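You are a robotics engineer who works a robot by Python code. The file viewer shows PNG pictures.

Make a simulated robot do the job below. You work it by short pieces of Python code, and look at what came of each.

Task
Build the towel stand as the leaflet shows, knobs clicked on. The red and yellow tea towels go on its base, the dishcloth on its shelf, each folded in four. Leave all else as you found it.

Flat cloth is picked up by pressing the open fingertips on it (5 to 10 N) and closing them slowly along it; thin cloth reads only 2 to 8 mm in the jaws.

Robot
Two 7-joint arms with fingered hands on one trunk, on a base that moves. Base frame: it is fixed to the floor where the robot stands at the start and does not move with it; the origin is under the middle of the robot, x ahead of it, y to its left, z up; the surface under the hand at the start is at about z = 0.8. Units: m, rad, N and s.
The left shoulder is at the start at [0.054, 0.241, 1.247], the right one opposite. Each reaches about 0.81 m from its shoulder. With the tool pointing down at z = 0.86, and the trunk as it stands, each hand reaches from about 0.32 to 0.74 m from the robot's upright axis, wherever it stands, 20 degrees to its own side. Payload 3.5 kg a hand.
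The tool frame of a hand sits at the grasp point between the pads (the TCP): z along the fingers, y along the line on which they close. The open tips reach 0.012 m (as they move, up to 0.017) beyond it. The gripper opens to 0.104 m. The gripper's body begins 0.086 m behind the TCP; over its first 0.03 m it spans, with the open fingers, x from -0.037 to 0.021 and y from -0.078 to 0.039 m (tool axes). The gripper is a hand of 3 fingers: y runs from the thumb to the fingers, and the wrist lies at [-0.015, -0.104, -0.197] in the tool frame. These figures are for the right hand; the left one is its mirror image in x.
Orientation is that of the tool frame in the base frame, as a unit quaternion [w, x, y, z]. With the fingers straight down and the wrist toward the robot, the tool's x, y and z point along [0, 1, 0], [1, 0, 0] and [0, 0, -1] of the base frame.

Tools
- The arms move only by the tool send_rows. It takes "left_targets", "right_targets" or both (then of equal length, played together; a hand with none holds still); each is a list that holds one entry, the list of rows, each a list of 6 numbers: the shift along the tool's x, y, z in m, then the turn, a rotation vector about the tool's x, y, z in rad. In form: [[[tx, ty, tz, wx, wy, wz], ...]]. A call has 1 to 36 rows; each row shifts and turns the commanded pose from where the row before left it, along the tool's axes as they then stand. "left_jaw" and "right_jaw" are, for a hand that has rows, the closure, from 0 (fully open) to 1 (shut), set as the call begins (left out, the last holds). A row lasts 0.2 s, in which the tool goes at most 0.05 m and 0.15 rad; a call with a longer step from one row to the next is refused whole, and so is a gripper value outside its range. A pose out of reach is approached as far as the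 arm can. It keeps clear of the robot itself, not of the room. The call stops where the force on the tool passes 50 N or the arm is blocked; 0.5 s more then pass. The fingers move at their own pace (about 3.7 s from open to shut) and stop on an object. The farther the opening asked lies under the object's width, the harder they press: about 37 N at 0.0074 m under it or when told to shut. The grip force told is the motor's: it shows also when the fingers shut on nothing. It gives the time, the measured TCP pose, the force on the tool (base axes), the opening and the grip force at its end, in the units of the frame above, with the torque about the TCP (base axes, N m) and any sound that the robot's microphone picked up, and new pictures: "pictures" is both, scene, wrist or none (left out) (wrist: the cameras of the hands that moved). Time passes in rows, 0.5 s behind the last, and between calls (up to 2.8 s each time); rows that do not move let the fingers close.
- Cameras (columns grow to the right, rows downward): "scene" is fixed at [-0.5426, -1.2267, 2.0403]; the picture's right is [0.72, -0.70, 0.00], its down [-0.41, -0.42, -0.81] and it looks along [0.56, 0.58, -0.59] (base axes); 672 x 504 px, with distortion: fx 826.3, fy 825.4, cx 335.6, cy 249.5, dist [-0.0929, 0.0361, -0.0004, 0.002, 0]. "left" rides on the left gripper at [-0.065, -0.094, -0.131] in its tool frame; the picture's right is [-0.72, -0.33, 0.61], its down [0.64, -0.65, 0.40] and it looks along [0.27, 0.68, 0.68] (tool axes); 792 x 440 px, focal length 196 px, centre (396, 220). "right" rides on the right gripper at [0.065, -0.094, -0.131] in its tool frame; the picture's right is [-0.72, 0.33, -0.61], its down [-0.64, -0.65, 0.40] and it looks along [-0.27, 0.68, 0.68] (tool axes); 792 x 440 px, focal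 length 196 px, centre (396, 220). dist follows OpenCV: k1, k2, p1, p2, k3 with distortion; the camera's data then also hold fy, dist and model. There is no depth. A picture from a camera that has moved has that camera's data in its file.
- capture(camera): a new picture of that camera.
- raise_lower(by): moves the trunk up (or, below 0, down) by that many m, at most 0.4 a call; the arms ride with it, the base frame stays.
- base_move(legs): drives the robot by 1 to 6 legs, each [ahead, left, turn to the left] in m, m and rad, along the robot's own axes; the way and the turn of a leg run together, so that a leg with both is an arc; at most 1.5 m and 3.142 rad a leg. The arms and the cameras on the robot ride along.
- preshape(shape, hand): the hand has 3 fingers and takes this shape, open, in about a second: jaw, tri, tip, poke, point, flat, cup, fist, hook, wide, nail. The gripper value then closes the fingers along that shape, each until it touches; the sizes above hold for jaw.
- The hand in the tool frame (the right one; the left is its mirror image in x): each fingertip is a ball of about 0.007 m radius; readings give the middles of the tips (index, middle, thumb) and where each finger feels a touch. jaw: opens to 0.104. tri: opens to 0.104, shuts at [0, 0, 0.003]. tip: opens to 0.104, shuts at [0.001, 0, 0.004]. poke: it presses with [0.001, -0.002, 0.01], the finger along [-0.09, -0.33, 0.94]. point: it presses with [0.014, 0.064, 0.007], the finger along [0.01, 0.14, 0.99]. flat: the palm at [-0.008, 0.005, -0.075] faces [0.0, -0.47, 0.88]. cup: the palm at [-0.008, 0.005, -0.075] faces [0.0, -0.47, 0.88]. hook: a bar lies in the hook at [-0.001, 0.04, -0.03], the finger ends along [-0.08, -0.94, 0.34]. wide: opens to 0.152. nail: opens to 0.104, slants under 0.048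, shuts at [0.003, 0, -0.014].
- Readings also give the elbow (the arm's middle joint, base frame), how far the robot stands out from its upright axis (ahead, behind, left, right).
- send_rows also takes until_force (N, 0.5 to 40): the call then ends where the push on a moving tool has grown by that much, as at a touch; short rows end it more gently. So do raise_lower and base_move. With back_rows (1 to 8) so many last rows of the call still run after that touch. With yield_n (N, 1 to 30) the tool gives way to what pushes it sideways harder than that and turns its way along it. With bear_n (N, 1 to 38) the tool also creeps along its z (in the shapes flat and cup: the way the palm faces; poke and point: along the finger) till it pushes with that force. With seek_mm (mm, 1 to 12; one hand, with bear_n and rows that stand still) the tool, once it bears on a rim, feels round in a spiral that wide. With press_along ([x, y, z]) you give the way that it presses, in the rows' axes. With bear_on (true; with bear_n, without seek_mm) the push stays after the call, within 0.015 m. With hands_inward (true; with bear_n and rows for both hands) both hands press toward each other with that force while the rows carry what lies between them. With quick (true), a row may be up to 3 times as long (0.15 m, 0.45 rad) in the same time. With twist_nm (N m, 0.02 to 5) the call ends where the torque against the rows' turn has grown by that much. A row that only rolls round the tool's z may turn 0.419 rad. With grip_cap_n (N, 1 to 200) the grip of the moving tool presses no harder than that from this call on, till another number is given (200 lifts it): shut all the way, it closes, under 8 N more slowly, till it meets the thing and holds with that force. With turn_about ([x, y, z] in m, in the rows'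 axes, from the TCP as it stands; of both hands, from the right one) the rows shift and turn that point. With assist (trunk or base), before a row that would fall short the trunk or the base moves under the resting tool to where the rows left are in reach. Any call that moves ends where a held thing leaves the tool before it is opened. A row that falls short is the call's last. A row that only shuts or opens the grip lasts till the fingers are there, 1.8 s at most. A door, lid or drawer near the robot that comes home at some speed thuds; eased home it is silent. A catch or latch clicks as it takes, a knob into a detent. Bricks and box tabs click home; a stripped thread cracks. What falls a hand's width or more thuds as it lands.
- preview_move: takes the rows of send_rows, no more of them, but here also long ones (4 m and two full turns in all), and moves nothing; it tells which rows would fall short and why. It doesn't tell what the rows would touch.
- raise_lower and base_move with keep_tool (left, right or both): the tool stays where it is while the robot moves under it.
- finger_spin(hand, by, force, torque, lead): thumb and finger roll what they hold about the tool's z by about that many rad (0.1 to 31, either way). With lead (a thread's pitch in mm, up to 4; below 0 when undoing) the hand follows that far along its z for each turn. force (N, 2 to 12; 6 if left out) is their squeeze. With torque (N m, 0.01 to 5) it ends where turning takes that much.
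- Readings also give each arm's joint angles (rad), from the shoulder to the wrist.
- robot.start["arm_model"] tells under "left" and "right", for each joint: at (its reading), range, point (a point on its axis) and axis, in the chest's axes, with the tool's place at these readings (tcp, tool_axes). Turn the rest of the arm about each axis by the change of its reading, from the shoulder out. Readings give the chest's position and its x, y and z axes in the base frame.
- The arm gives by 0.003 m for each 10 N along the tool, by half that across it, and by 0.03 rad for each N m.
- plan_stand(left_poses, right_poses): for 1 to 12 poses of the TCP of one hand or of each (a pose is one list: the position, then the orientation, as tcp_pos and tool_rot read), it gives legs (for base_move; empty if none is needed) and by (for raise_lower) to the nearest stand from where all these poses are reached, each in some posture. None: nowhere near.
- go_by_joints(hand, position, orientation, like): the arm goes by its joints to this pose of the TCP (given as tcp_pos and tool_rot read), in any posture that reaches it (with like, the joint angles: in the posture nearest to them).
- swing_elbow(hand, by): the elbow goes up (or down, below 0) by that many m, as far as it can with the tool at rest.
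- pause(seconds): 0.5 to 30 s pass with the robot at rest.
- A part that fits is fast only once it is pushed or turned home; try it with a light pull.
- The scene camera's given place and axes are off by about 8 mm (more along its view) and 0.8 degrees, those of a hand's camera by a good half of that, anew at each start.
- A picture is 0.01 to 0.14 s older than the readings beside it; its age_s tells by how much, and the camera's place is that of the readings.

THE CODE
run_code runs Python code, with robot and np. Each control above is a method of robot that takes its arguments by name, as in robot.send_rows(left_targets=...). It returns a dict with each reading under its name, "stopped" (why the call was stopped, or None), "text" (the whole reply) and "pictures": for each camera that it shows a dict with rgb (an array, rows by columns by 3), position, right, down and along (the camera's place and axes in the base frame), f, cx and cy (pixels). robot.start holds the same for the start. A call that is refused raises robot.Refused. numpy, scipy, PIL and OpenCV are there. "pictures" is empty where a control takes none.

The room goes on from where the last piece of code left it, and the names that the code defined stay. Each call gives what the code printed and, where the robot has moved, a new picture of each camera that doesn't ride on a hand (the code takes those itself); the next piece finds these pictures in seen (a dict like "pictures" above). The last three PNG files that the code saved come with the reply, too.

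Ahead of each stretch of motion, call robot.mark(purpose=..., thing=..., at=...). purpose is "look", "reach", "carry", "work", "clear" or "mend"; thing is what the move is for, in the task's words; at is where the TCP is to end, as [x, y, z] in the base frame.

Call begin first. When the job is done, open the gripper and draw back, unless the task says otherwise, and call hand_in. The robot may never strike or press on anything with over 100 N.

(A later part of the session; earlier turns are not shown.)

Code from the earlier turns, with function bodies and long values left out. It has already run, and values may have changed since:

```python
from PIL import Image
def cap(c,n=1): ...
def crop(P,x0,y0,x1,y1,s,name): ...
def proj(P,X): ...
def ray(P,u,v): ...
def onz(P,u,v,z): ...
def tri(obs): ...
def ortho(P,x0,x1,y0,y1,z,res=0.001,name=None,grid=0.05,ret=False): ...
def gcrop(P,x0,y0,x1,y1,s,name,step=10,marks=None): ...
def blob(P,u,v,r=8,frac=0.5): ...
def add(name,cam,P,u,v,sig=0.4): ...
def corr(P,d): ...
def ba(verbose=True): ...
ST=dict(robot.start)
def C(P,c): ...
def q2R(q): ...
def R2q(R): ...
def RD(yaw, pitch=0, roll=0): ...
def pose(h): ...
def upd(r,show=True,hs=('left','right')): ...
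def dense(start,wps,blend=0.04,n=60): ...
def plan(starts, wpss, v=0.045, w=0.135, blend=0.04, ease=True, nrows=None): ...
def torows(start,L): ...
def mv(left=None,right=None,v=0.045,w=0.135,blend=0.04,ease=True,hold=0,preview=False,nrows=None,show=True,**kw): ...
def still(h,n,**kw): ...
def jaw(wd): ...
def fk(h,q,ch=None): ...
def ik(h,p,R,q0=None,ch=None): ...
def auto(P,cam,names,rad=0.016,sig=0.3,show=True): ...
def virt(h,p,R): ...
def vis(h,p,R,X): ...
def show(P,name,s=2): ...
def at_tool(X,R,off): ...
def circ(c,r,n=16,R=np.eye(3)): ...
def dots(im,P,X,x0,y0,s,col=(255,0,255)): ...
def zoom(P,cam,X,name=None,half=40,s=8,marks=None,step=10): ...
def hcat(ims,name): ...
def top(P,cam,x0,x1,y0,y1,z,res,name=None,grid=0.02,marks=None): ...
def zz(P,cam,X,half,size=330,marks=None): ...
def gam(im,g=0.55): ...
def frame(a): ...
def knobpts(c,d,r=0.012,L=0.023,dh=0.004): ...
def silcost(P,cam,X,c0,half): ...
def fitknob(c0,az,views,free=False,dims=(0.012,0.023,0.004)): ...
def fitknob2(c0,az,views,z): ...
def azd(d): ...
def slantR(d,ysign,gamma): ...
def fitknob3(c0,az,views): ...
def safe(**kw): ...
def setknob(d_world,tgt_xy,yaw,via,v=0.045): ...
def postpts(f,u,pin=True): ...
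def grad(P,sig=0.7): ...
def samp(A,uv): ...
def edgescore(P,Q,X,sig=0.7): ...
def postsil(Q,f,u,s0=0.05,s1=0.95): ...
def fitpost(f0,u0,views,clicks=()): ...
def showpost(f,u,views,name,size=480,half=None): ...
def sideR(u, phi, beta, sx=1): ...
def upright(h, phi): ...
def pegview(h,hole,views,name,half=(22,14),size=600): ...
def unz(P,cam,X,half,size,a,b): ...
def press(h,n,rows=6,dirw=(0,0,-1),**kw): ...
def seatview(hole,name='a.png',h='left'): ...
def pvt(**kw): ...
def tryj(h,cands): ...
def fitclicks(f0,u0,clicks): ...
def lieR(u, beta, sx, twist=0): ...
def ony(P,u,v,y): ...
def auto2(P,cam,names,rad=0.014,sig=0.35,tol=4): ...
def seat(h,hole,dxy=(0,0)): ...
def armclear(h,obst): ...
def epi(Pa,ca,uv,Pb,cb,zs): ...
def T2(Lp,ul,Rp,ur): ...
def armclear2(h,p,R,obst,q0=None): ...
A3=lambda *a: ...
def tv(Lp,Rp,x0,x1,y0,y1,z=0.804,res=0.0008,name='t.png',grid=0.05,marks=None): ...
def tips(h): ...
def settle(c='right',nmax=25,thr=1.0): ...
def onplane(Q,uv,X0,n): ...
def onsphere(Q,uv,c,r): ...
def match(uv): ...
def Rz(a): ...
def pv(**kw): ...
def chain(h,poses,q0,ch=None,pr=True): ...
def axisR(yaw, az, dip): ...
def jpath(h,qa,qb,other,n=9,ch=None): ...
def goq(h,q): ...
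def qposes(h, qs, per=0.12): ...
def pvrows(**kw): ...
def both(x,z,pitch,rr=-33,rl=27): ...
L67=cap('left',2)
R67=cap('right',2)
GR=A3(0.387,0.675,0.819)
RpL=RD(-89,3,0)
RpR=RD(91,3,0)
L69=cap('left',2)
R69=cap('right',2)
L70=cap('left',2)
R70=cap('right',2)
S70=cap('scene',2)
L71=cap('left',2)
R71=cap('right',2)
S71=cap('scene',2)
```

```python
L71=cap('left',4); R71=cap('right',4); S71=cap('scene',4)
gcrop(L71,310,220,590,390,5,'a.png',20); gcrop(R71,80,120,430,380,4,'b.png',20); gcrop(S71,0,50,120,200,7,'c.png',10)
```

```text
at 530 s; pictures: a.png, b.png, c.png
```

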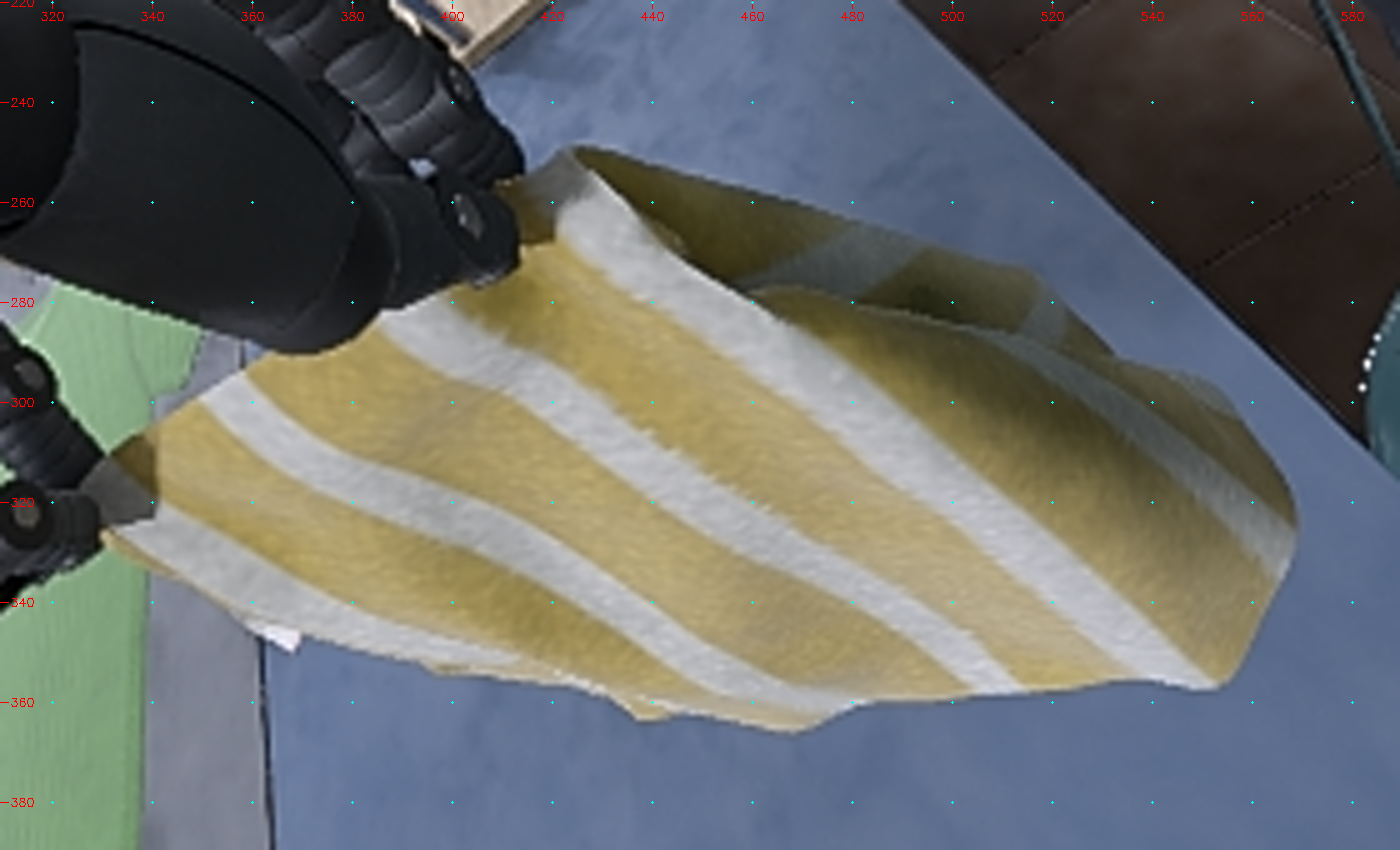

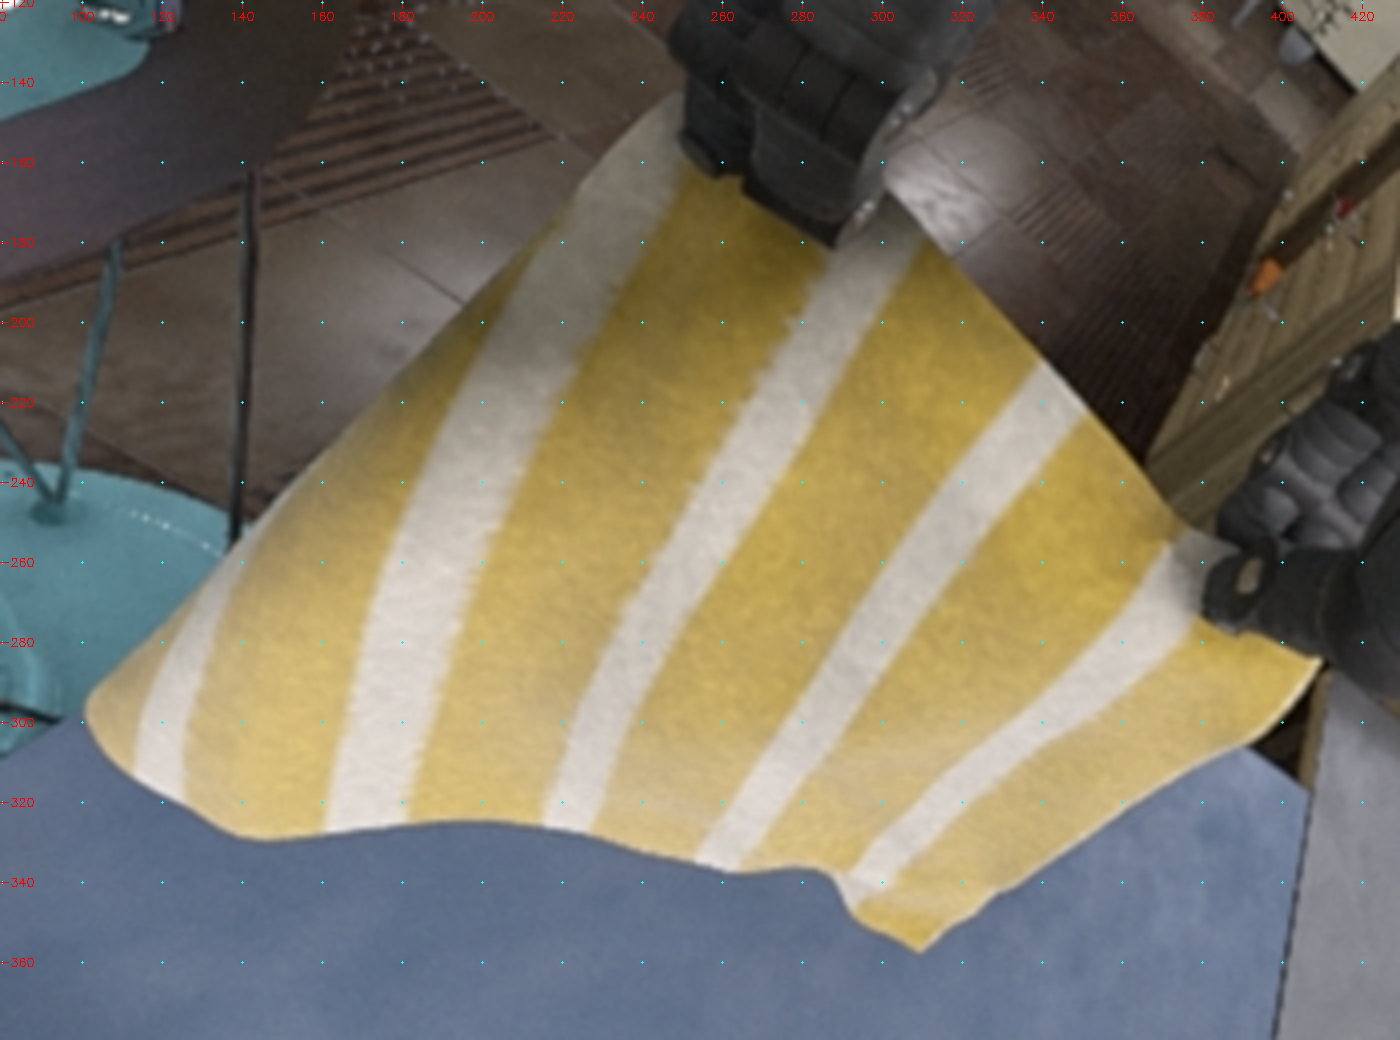

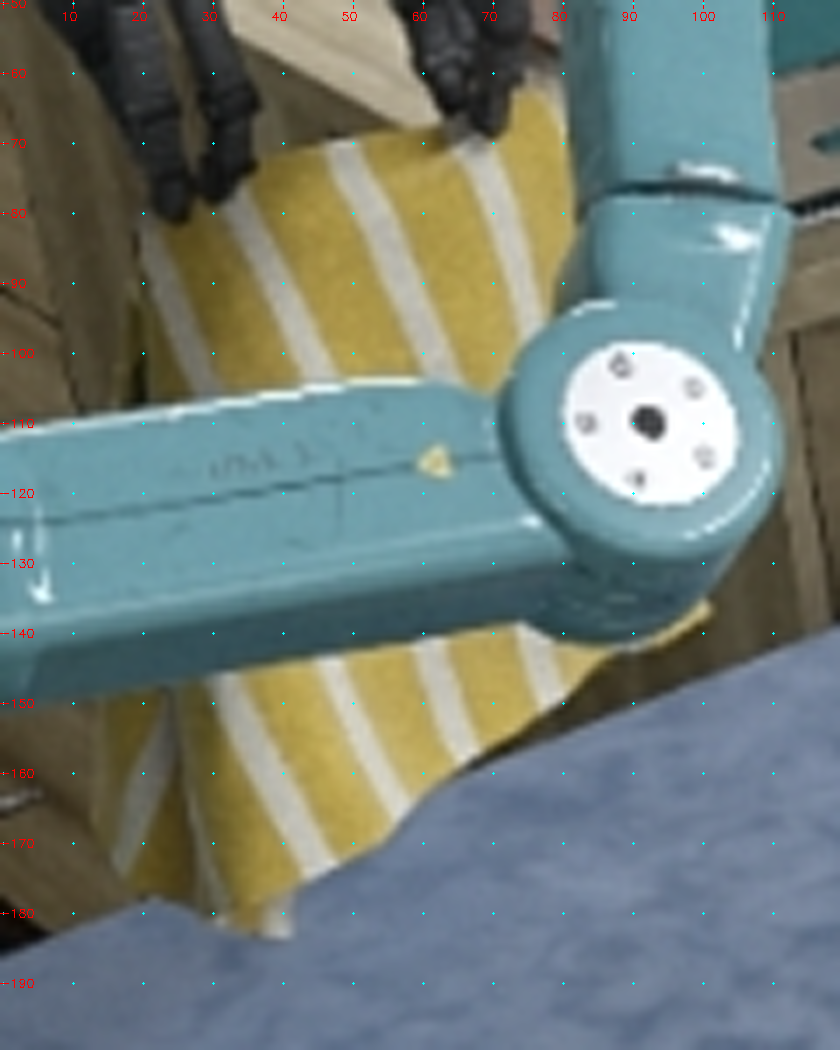

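```python
QL=C(L71,'left'); QR=C(R71,'right'); QS=C(S71,'scene')
print(tri([(QR,309.5,357),(QS,101,136.5)]))
for uv in [(467,366),(439,363.5),(398,354)]:
    print(uv,onsphere(QL,uv,pose('right')[0],0.24))
Q7=C(L67,'left'); tv(L67,R67,0.12,0.5,0.86,1.0,0.801,0.0005,'a.png',0.02)
for nm,(yl,yr) in {'a':(0.87,0)}.items():
    ch=(np.array(ST['chest position'])+[0,0.19,0],np.array(ST['chest axes']).T)
    for yaw,pitch in [(-50,60),(-60,55),(-45,65)]:
        R=RD(yaw,pitch,0); chain('left',[((0.37,0.963,0.797),R)],[0.6,0.6,-0.8,1.0,1.5,-0.5,-0.3],ch); print('cam',np.round(A3(0.37,0.963,0.797)+R@[-0.065,-0.094,-0.131],3),'wrist',np.round(A3(0.37,0.963,0.797)+R@[0.015,-0.104,-0.197],3))
```

```text
(array([0.40865475, 0.67358226, 0.98679808]), [array([0.6, 0.7]), array([-0.4,  0.2])])
(467, 366) [array([0.179, 0.815, 1.316]), array([0.321, 0.728, 0.975])]
(439, 363.5) [array([0.179, 0.815, 1.316]), array([0.369, 0.707, 0.97 ])]
(398, 354) [array([0.179, 0.815, 1.317]), array([0.439, 0.667, 0.986])]
[0.37  0.963 0.797] [ 0.18  0.08 -0.01  1.02  2.11 -1.06 -2.19] 0.0 0.0 elbow [0.   1.13 0.95] forearm down 32
cam [0.217 1.044 0.781] wrist [0.238 1.143 0.805]
[0.37  0.963 0.797] [ 0.28  0.19 -0.15  0.97  2.08 -1.1  -2.07] 0.0 0.0 elbow [0.03 1.16 0.97] forearm down 30
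cam [0.233 1.07  0.795] wrist [0.272 1.162 0.825]
[0.37  0.963 0.797] [ 0.53  0.49 -1.35  0.95  0.7   1.03  0.09] 0.0 0.0 elbow [0.07 1.22 1.  ] forearm down 50
cam [0.212 1.029 0.767] wrist [0.223 1.131 0.786]
at 530 s; pictures: a.png
```

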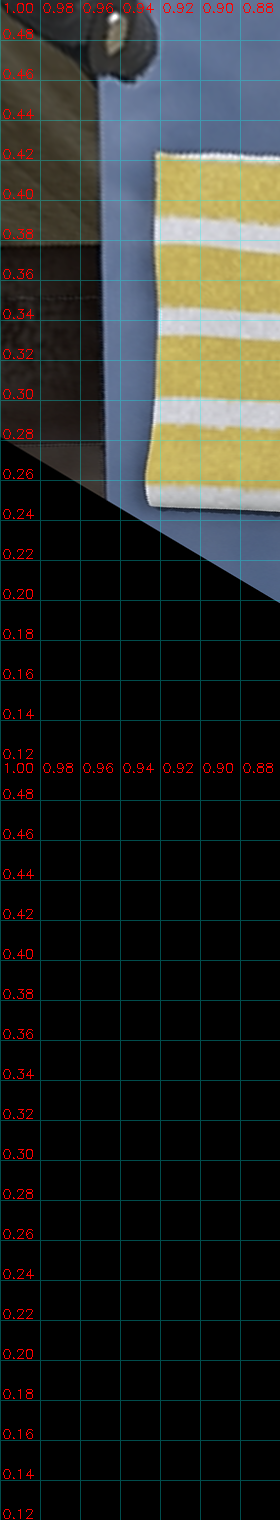

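```python
robot.mark(purpose='mend',thing='yellow tea towel (under layer slipped)',at=[0.361,0.757,0.828])
upd(robot.base_move(legs=[[0.0,0.18,0]])); print(ST['robot x, y, heading'])
path=[(0.96,1.10,8,8),(0.935,1.0,4,8),(0.80,0.875,-8,16),(0.757,0.828,-12,20)]
WL=[(A3(0.2425,y,z+(0.012 if z<0.85 else 0)),RD(-89,a,0)) for y,z,a,b in path]; WR=[(A3(0.361,y,z),RD(91,b,0)) for y,z,a,b in path]
print(pv(left=WL,right=WR))
r=safe(left=WL,right=WR,v=0.028)
settle('left',20); L72=cap('left',3); R72=cap('right',3); S72=cap('scene',3)
Image.fromarray(np.vstack([L72['rgb'],R72['rgb']])).resize((1188,1320)).save('a.png'); gcrop(S72,0,100,160,240,6,'c.png',10)
```

```text
t 531.8 stopped: None
  left [0.2425 0.8791 1.2094] yaw -89.3 z [-0.   -0.21 -0.98] F [2.1, 0.7, -1.4] w 0.0 g 28.3
  right [0.3608 0.8797 1.2099] yaw 90.9 z [ 0.    0.21 -0.98] F [-0.7, 1.9, 0.1] w 0.0 g 27.9
[-0.1114, 0.8583, 0.004]
OK
t 537.4 stopped: None
  left [0.2438 0.7565 0.8396] yaw -89.0 z [-0.01  0.2  -0.98] F [3.1, 0.0, -0.9] w 0.0 g 27.8
  right [0.3614 0.757  0.8286] yaw 91.0 z [-0.01  0.34 -0.94] F [-1.3, 0.6, 0.7] w 0.0 g 27.8
  | left joints allow a turn about the tool's z of: [1.047, -1.745] | right joints allow a turn about the tool's z of: [1.571, -1.745]
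settled after 1 t None 2
at 538 s; pictures: scene, a.png, c.png
```

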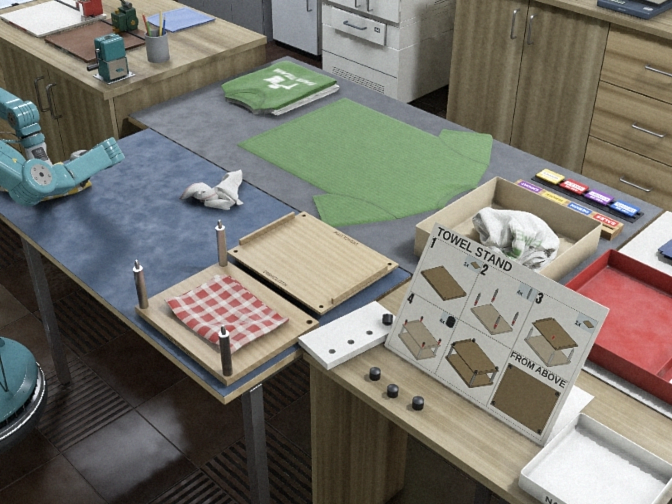

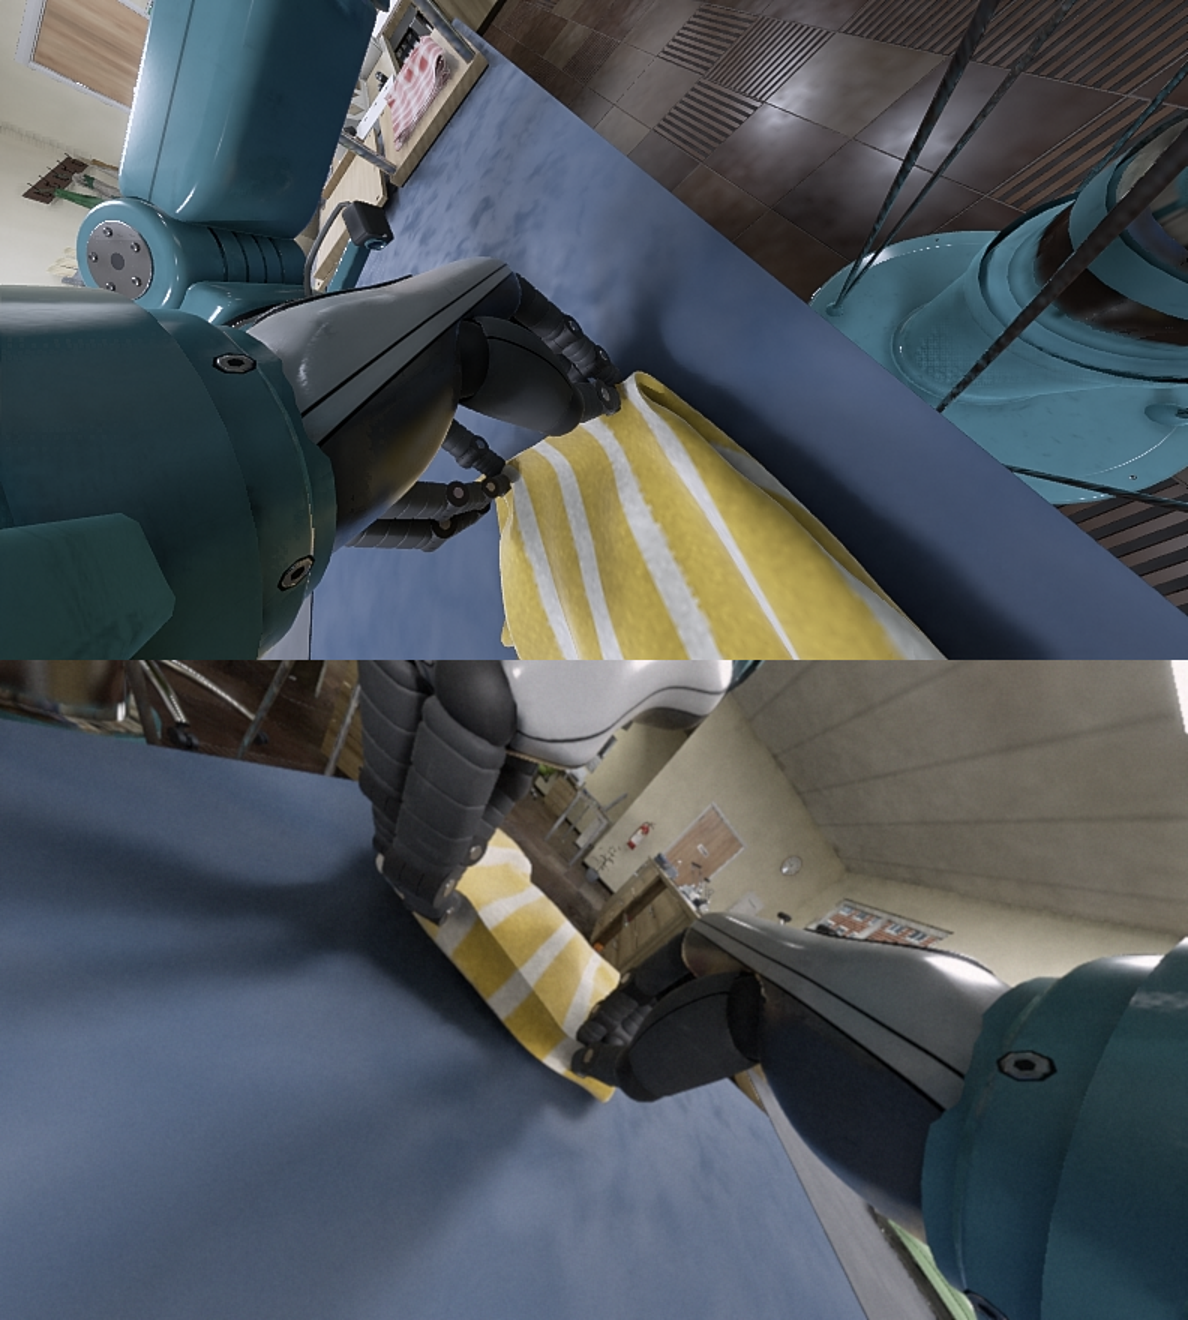

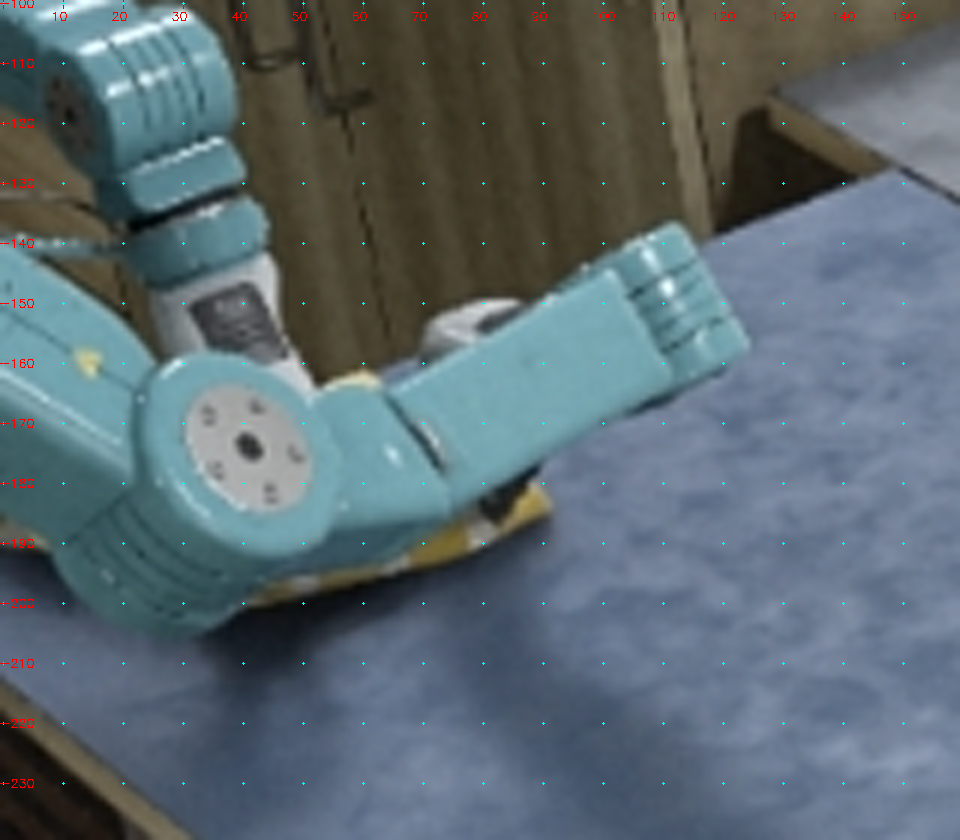

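```python
robot.mark(purpose='mend',thing='yellow tea towel, the two far corners',at=[0.37,0.965,0.80])
still('left',1,left_jaw=jaw(0.034))
W=[(A3(0.244,0.77,0.89),RD(-88,-5,0)),(A3(0.27,0.93,0.90),RD(-70,20,0)),(A3(0.32,1.02,0.855),RD(-55,48,0))]
r=safe(left=W,v=0.04)
L73=cap('left',3); R73=cap('right',2); print(ST['left_joint angles'])
show(L73,'a.png',2); show(R73,'b.png',1.5)
```

```text
t 538.9 stopped: None
  left [0.2433 0.7563 0.8398] yaw -89.0 z [-0.01  0.2  -0.98] F [2.3, 0.1, -0.2] w 0.0348 g 0.2
  | left_mean force: [2.62, -0.1, -0.49] | right_mean force: [-0.37, 0.8, 0.55] | left joints allow a turn about the tool's z of: [1.047, -1.745]
t 542.0 stopped: None
  left [0.3194 1.02   0.8567] yaw -55.6 z [ 0.43 -0.61 -0.67] F [-1.0, 1.1, -2.2] w 0.0343 g 0.0
  | left joints allow a turn about the tool's z of: [4.887, -1.571]
[0.026, 0.691, -0.405, 1.618, 2.435, -0.627, -1.934]
at 542 s; pictures: scene, a.png, b.png
```

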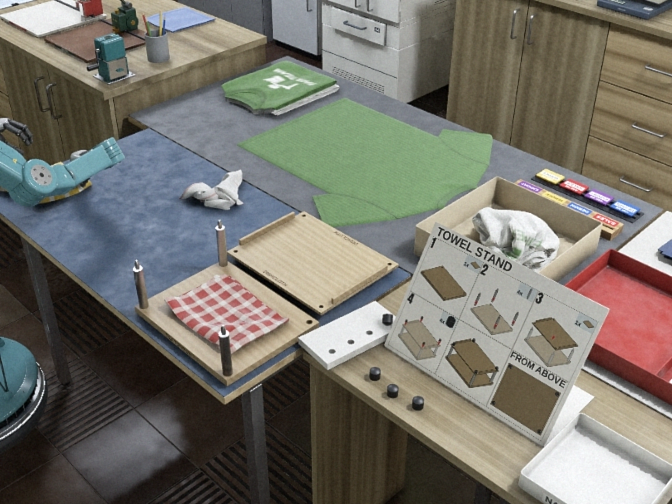

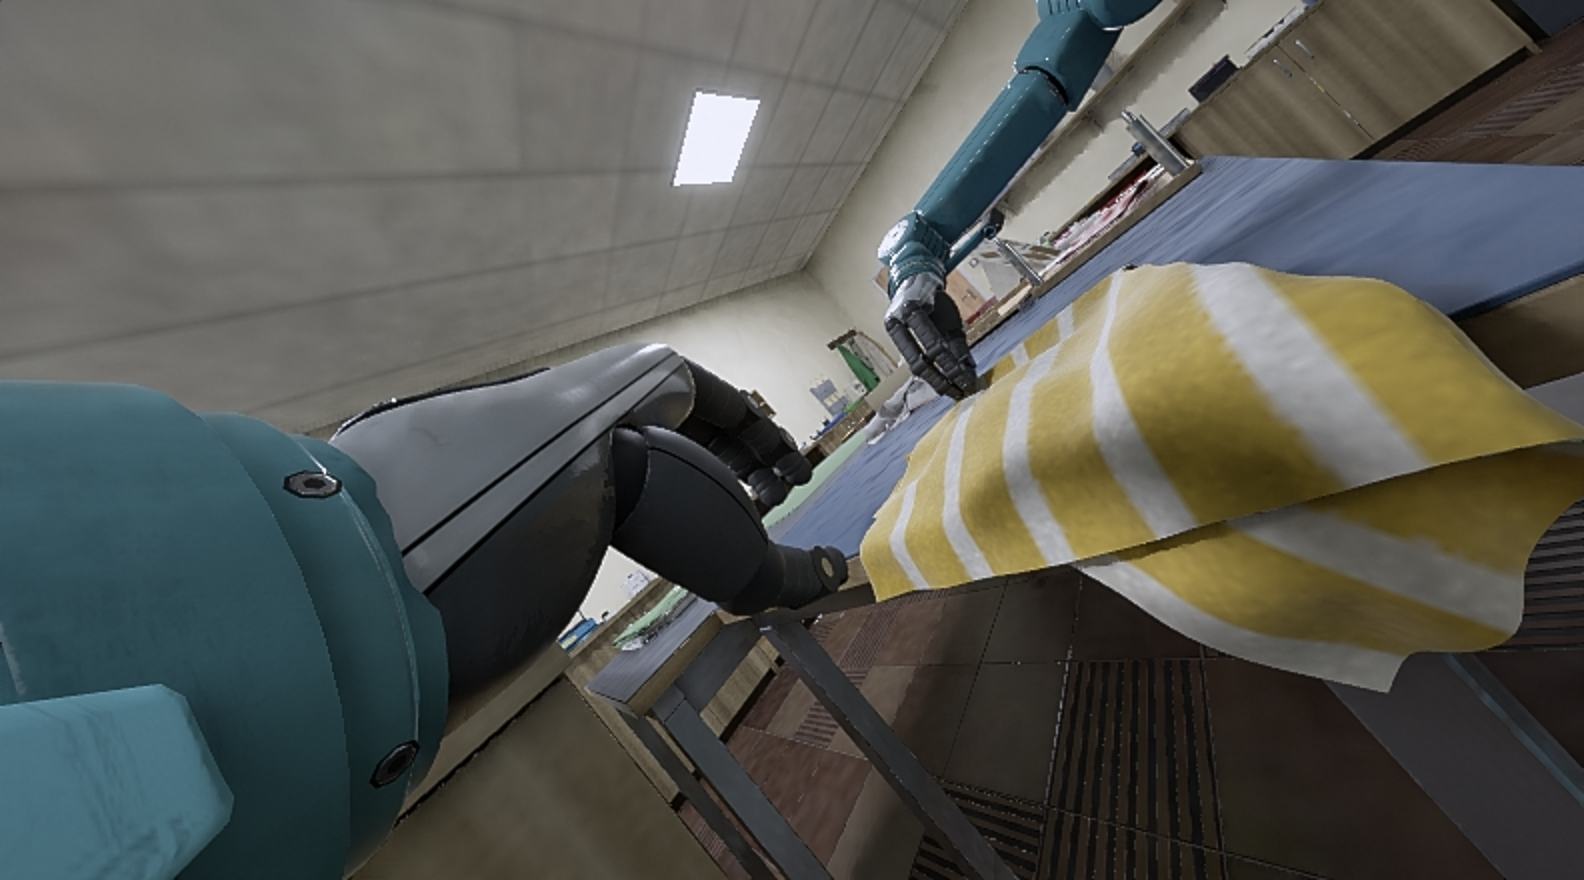

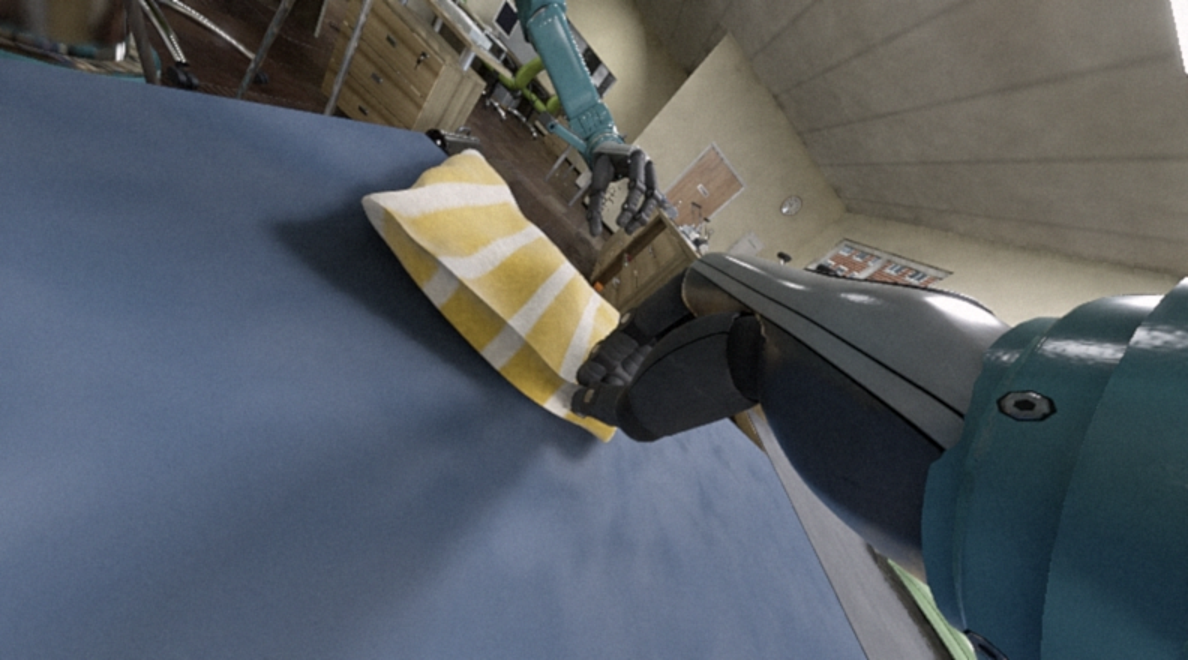

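```python
QL=C(L73,'left'); print(QL['position'])
for uv in [(438,300),(430.5,274),(437,258),(461,294),(491,287),(530,281),(695,345)]:
    print(uv,[np.round(ony(QL,*uv,y),3).tolist() for y in (0.949,0.96,0.97,0.98)])
gcrop(L73,400,190,560,330,7,'a.png')
```

```text
[0.17466469 1.11430391 0.87569954]
(438, 300) [[0.425, 0.949, 0.758], [0.409, 0.96, 0.766], [0.393, 0.97, 0.773], [0.378, 0.98, 0.78]]
(430.5, 274) [[0.397, 0.949, 0.8], [0.382, 0.96, 0.805], [0.368, 0.97, 0.81], [0.355, 0.98, 0.814]]
(437, 258) [[0.364, 0.949, 0.817], [0.351, 0.96, 0.821], [0.34, 0.97, 0.824], [0.328, 0.98, 0.828]]
(461, 294) [[0.375, 0.949, 0.76], [0.362, 0.96, 0.768], [0.35, 0.97, 0.775], [0.338, 0.98, 0.782]]
(491, 287) [[0.328, 0.949, 0.76], [0.318, 0.96, 0.768], [0.308, 0.97, 0.775], [0.299, 0.98, 0.782]]
(530, 281) [[0.285, 0.949, 0.758], [0.278, 0.96, 0.766], [0.271, 0.97, 0.773], [0.265, 0.98, 0.78]]
(695, 345) [[0.223, 0.949, 0.684], [0.22, 0.96, 0.697], [0.217, 0.97, 0.709], [0.214, 0.98, 0.72]]
at 542 s; pictures: a.png
```

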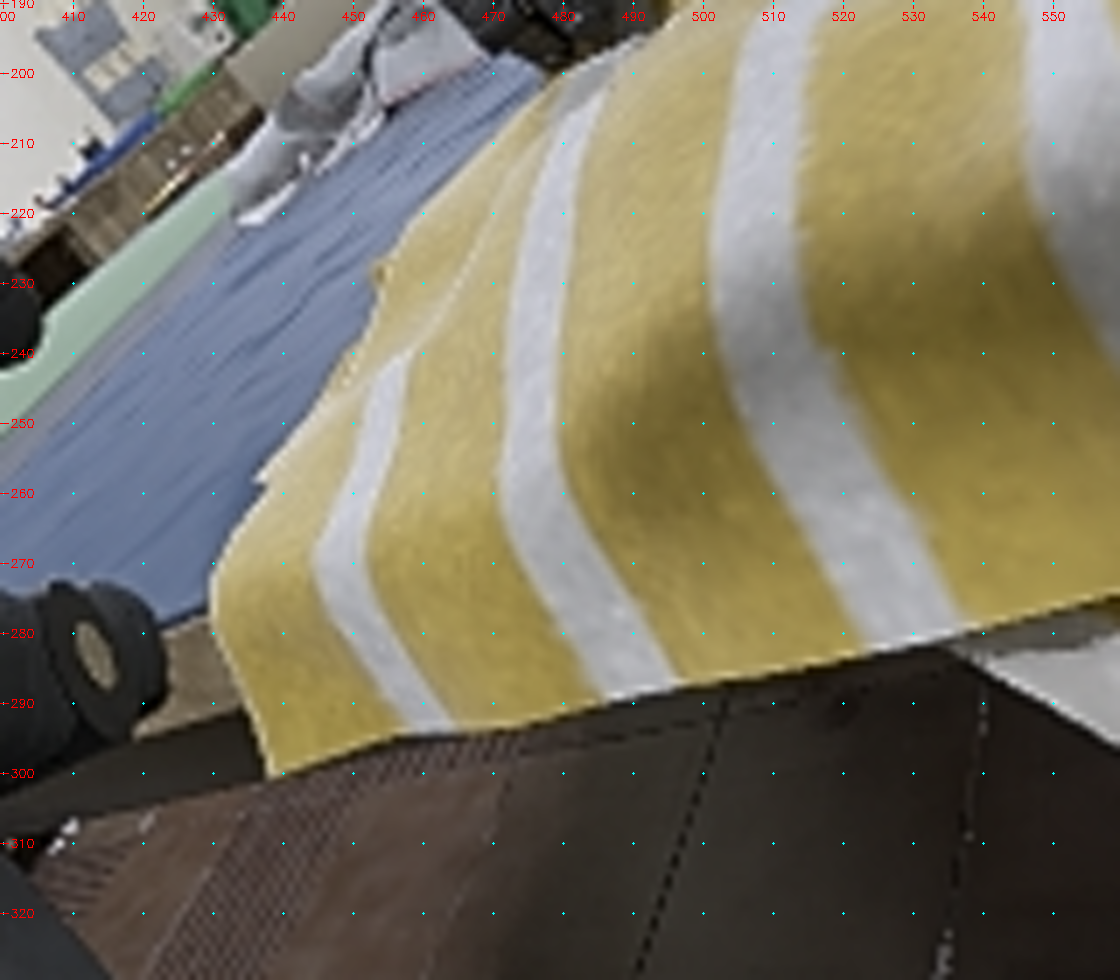

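```python
robot.mark(purpose='mend',thing='yellow tea towel, the two far corners',at=[0.37,0.965,0.80])
upd(robot.raise_lower(by=-0.09,keep_tool='right')); print(ST['chest position'],ST['right_elbow'])
Rq=RD(-68,76,0)
print(pv(left=[(A3(0.352,1.015,0.785),Rq),(A3(0.372,0.958,0.785),Rq)]))
r=safe(left=[(A3(0.352,1.015,0.785),Rq)],left_jaw=jaw(0.055))
L74=cap('left',3); show(L74,'a.png',2); gcrop(L74,360,170,540,330,6,'b.png'); print(tips('left'),C(L74,'left')['position'])
```

```text
t 544.0 stopped: None
  left [0.3197 1.0201 0.767 ] yaw -55.7 z [ 0.43 -0.61 -0.67] F [-2.1, 1.4, -2.5] w 0.0343 g 0.1
  right [0.3614 0.756  0.8293] yaw 91.0 z [-0.01  0.34 -0.94] F [0.8, 1.6, 0.0] w 0.0 g 27.8
[-0.0477, 0.8571, 1.1631] [0.135, 0.457, 0.96]
OK
t 545.6 stopped: None
  left [0.3523 1.0147 0.7844] yaw -67.3 z [ 0.36 -0.9  -0.24] F [-2.9, 2.5, -4.6] w 0.0535 g 0.0
  | left joints allow a turn about the tool's z of: [1.222, -2.269]
[array([0.35155388, 1.00211086, 0.81817065]), array([0.36718766, 1.00744067, 0.81696731]), array([0.35019035, 1.01987726, 0.7500389 ])] [0.23613625 1.12950645 0.72604966]
at 546 s; pictures: scene, a.png, b.png
```

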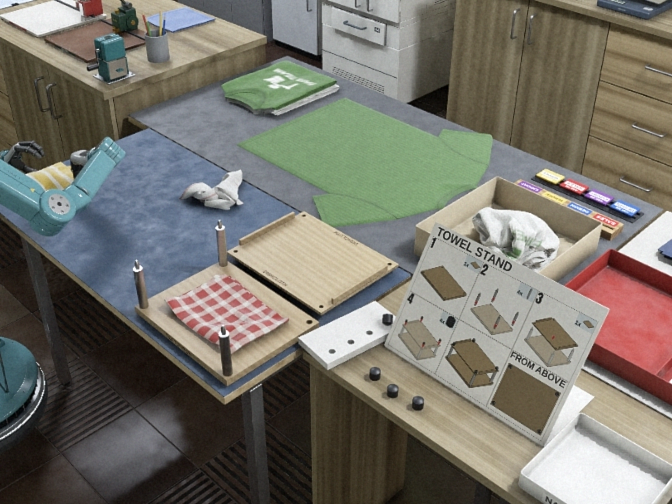

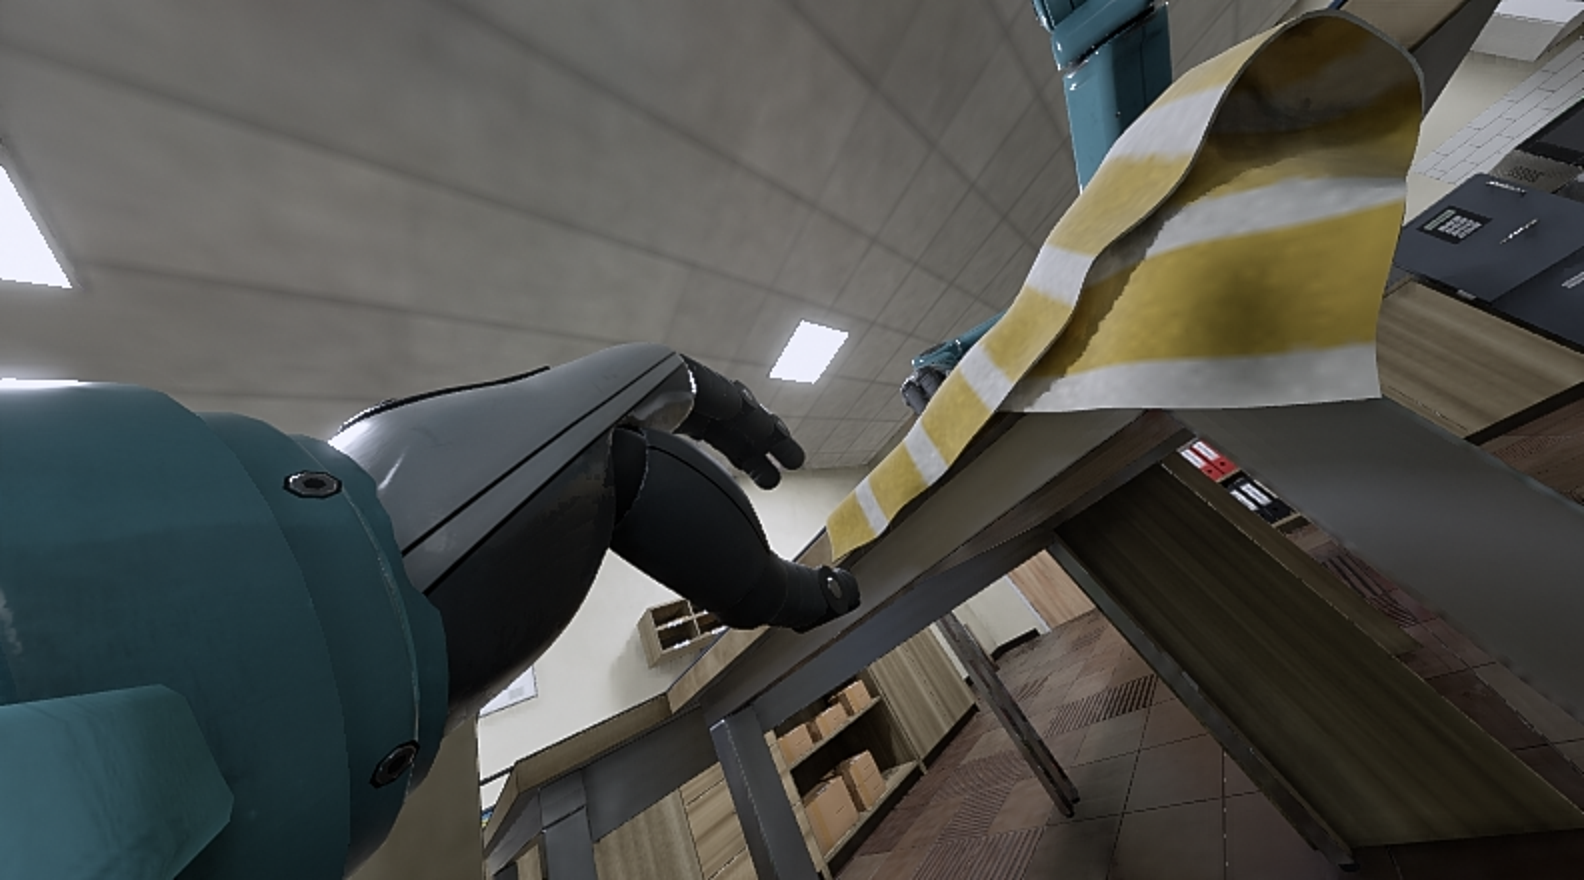

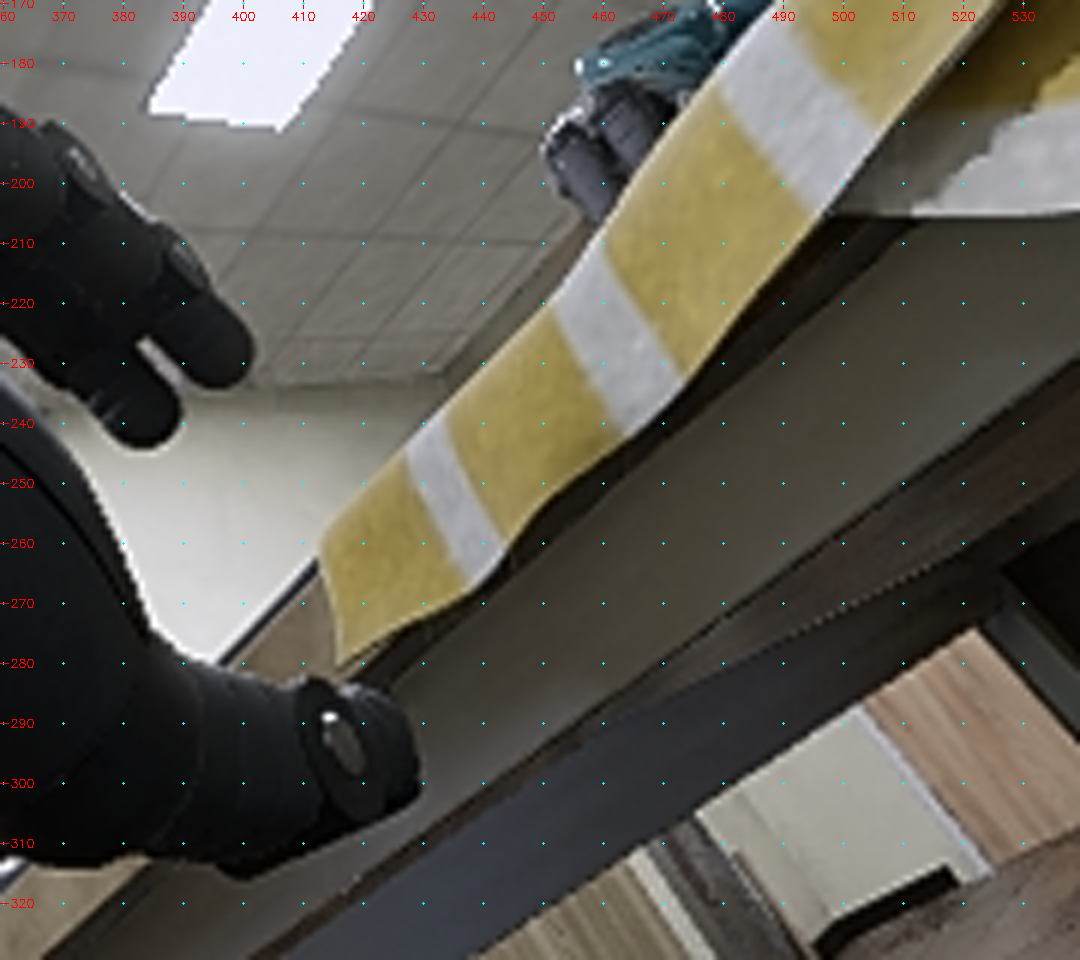

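```python
S74=cap('scene',6); R74=cap('right',3)
gcrop(S74,0,130,110,220,10,'a.png')
Q3=C(L73,'left')
for uv in [(478,200),(460,218),(453,228),(445,245),(437,258)]: print(uv,[np.round(onz(Q3,*uv,z),3).tolist() for z in (0.805,0.815)])
top(L72,'left',0.15,0.45,0.72,0.98,0.81,0.0004,'b.png',0.02); gcrop(R74,230,80,450,310,4,'c.png',20)
```

```text
(478, 200) [[0.424, 0.679, 0.805], [0.388, 0.741, 0.815]]
(460, 218) [[0.447, 0.746, 0.805], [0.408, 0.798, 0.815]]
(453, 228) [[0.44, 0.796, 0.805], [0.402, 0.841, 0.815]]
(445, 245) [[0.411, 0.875, 0.805], [0.378, 0.909, 0.815]]
(437, 258) [[0.402, 0.915, 0.805], [0.37, 0.944, 0.815]]
at 546 s; pictures: a.png, b.png, c.png
```

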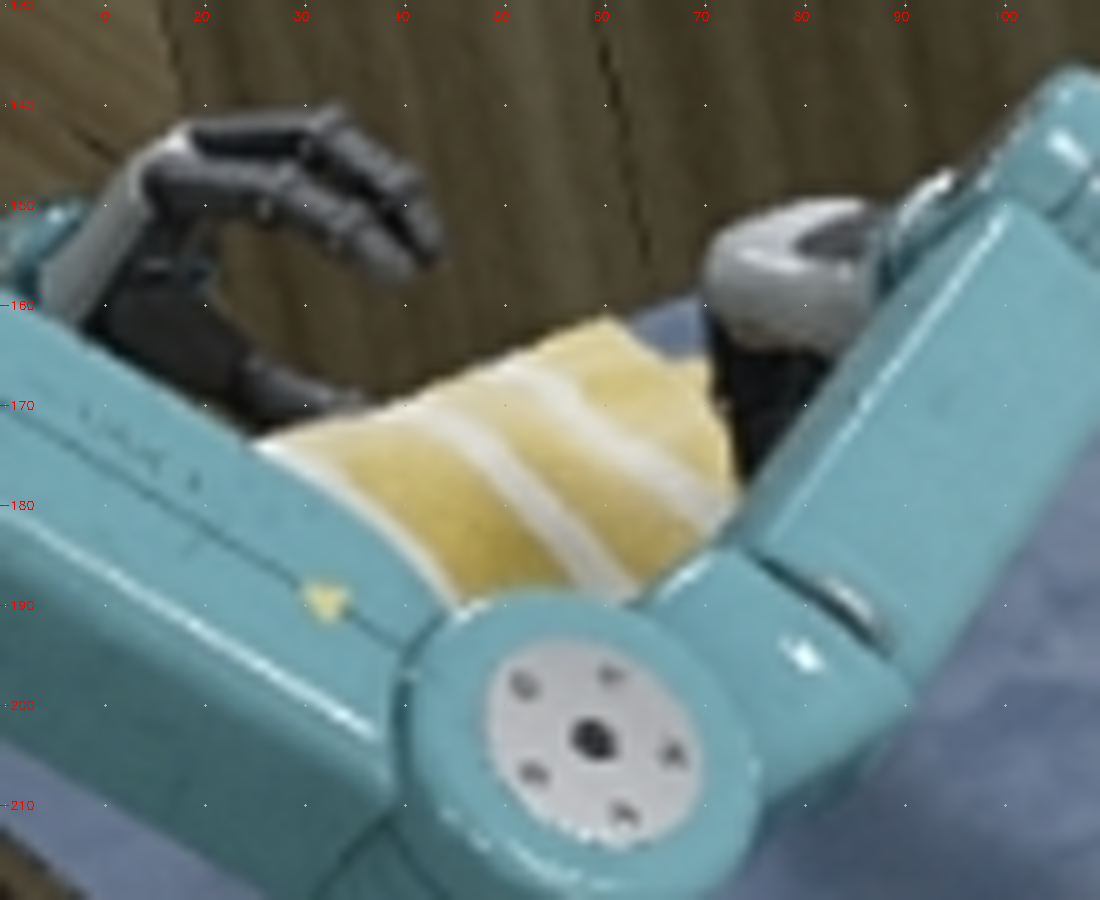

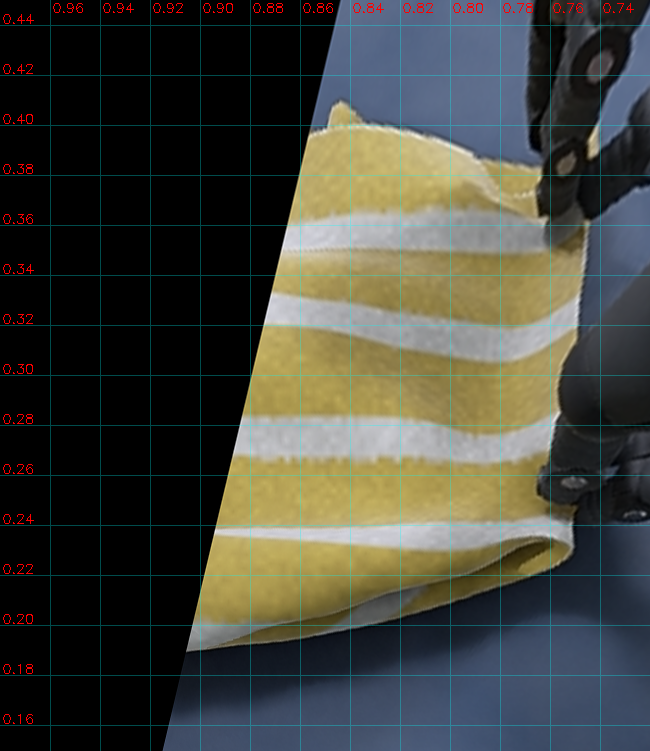

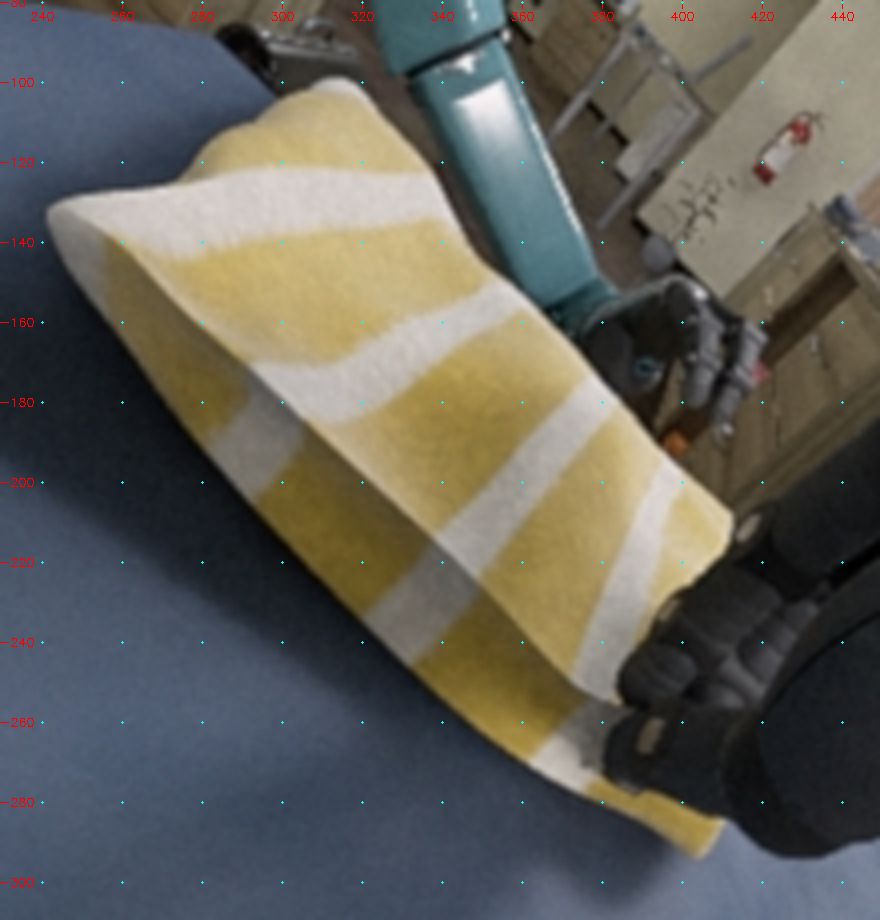

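```python
QR=C(R74,'right')
print(tri([(QR,242,134),(Q3,565,134)]))
for uv in [(257,140),(294,171),(340,214),(375,251)]: print('ridge',uv,[np.round(onz(QR,*uv,z),3).tolist() for z in (0.82,0.83,0.84)])
for uv in [(255,160),(285,195),(328,238),(370,276)]: print('foot',uv,[np.round(onz(QR,*uv,z),3).tolist() for z in (0.804,0.812)])
```

```text
(array([0.22233865, 0.75406813, 0.8256682 ]), [array([0.8, 1. ]), array([ 0.3, -0.5])])
ridge (257, 140) [[0.223, 0.769, 0.82], [0.231, 0.754, 0.83], [0.239, 0.739, 0.84]]
ridge (294, 171) [[0.256, 0.769, 0.82], [0.26, 0.754, 0.83], [0.265, 0.739, 0.84]]
ridge (340, 214) [[0.304, 0.764, 0.82], [0.303, 0.75, 0.83], [0.303, 0.735, 0.84]]
ridge (375, 251) [[0.345, 0.756, 0.82], [0.34, 0.742, 0.83], [0.336, 0.728, 0.84]]
foot (255, 160) [[0.228, 0.77, 0.804], [0.233, 0.759, 0.812]]
foot (285, 195) [[0.263, 0.759, 0.804], [0.265, 0.75, 0.812]]
foot (328, 238) [[0.309, 0.751, 0.804], [0.309, 0.742, 0.812]]
foot (370, 276) [[0.356, 0.746, 0.804], [0.352, 0.737, 0.812]]
at 546 s; pictures: none, as the robot has not moved
```

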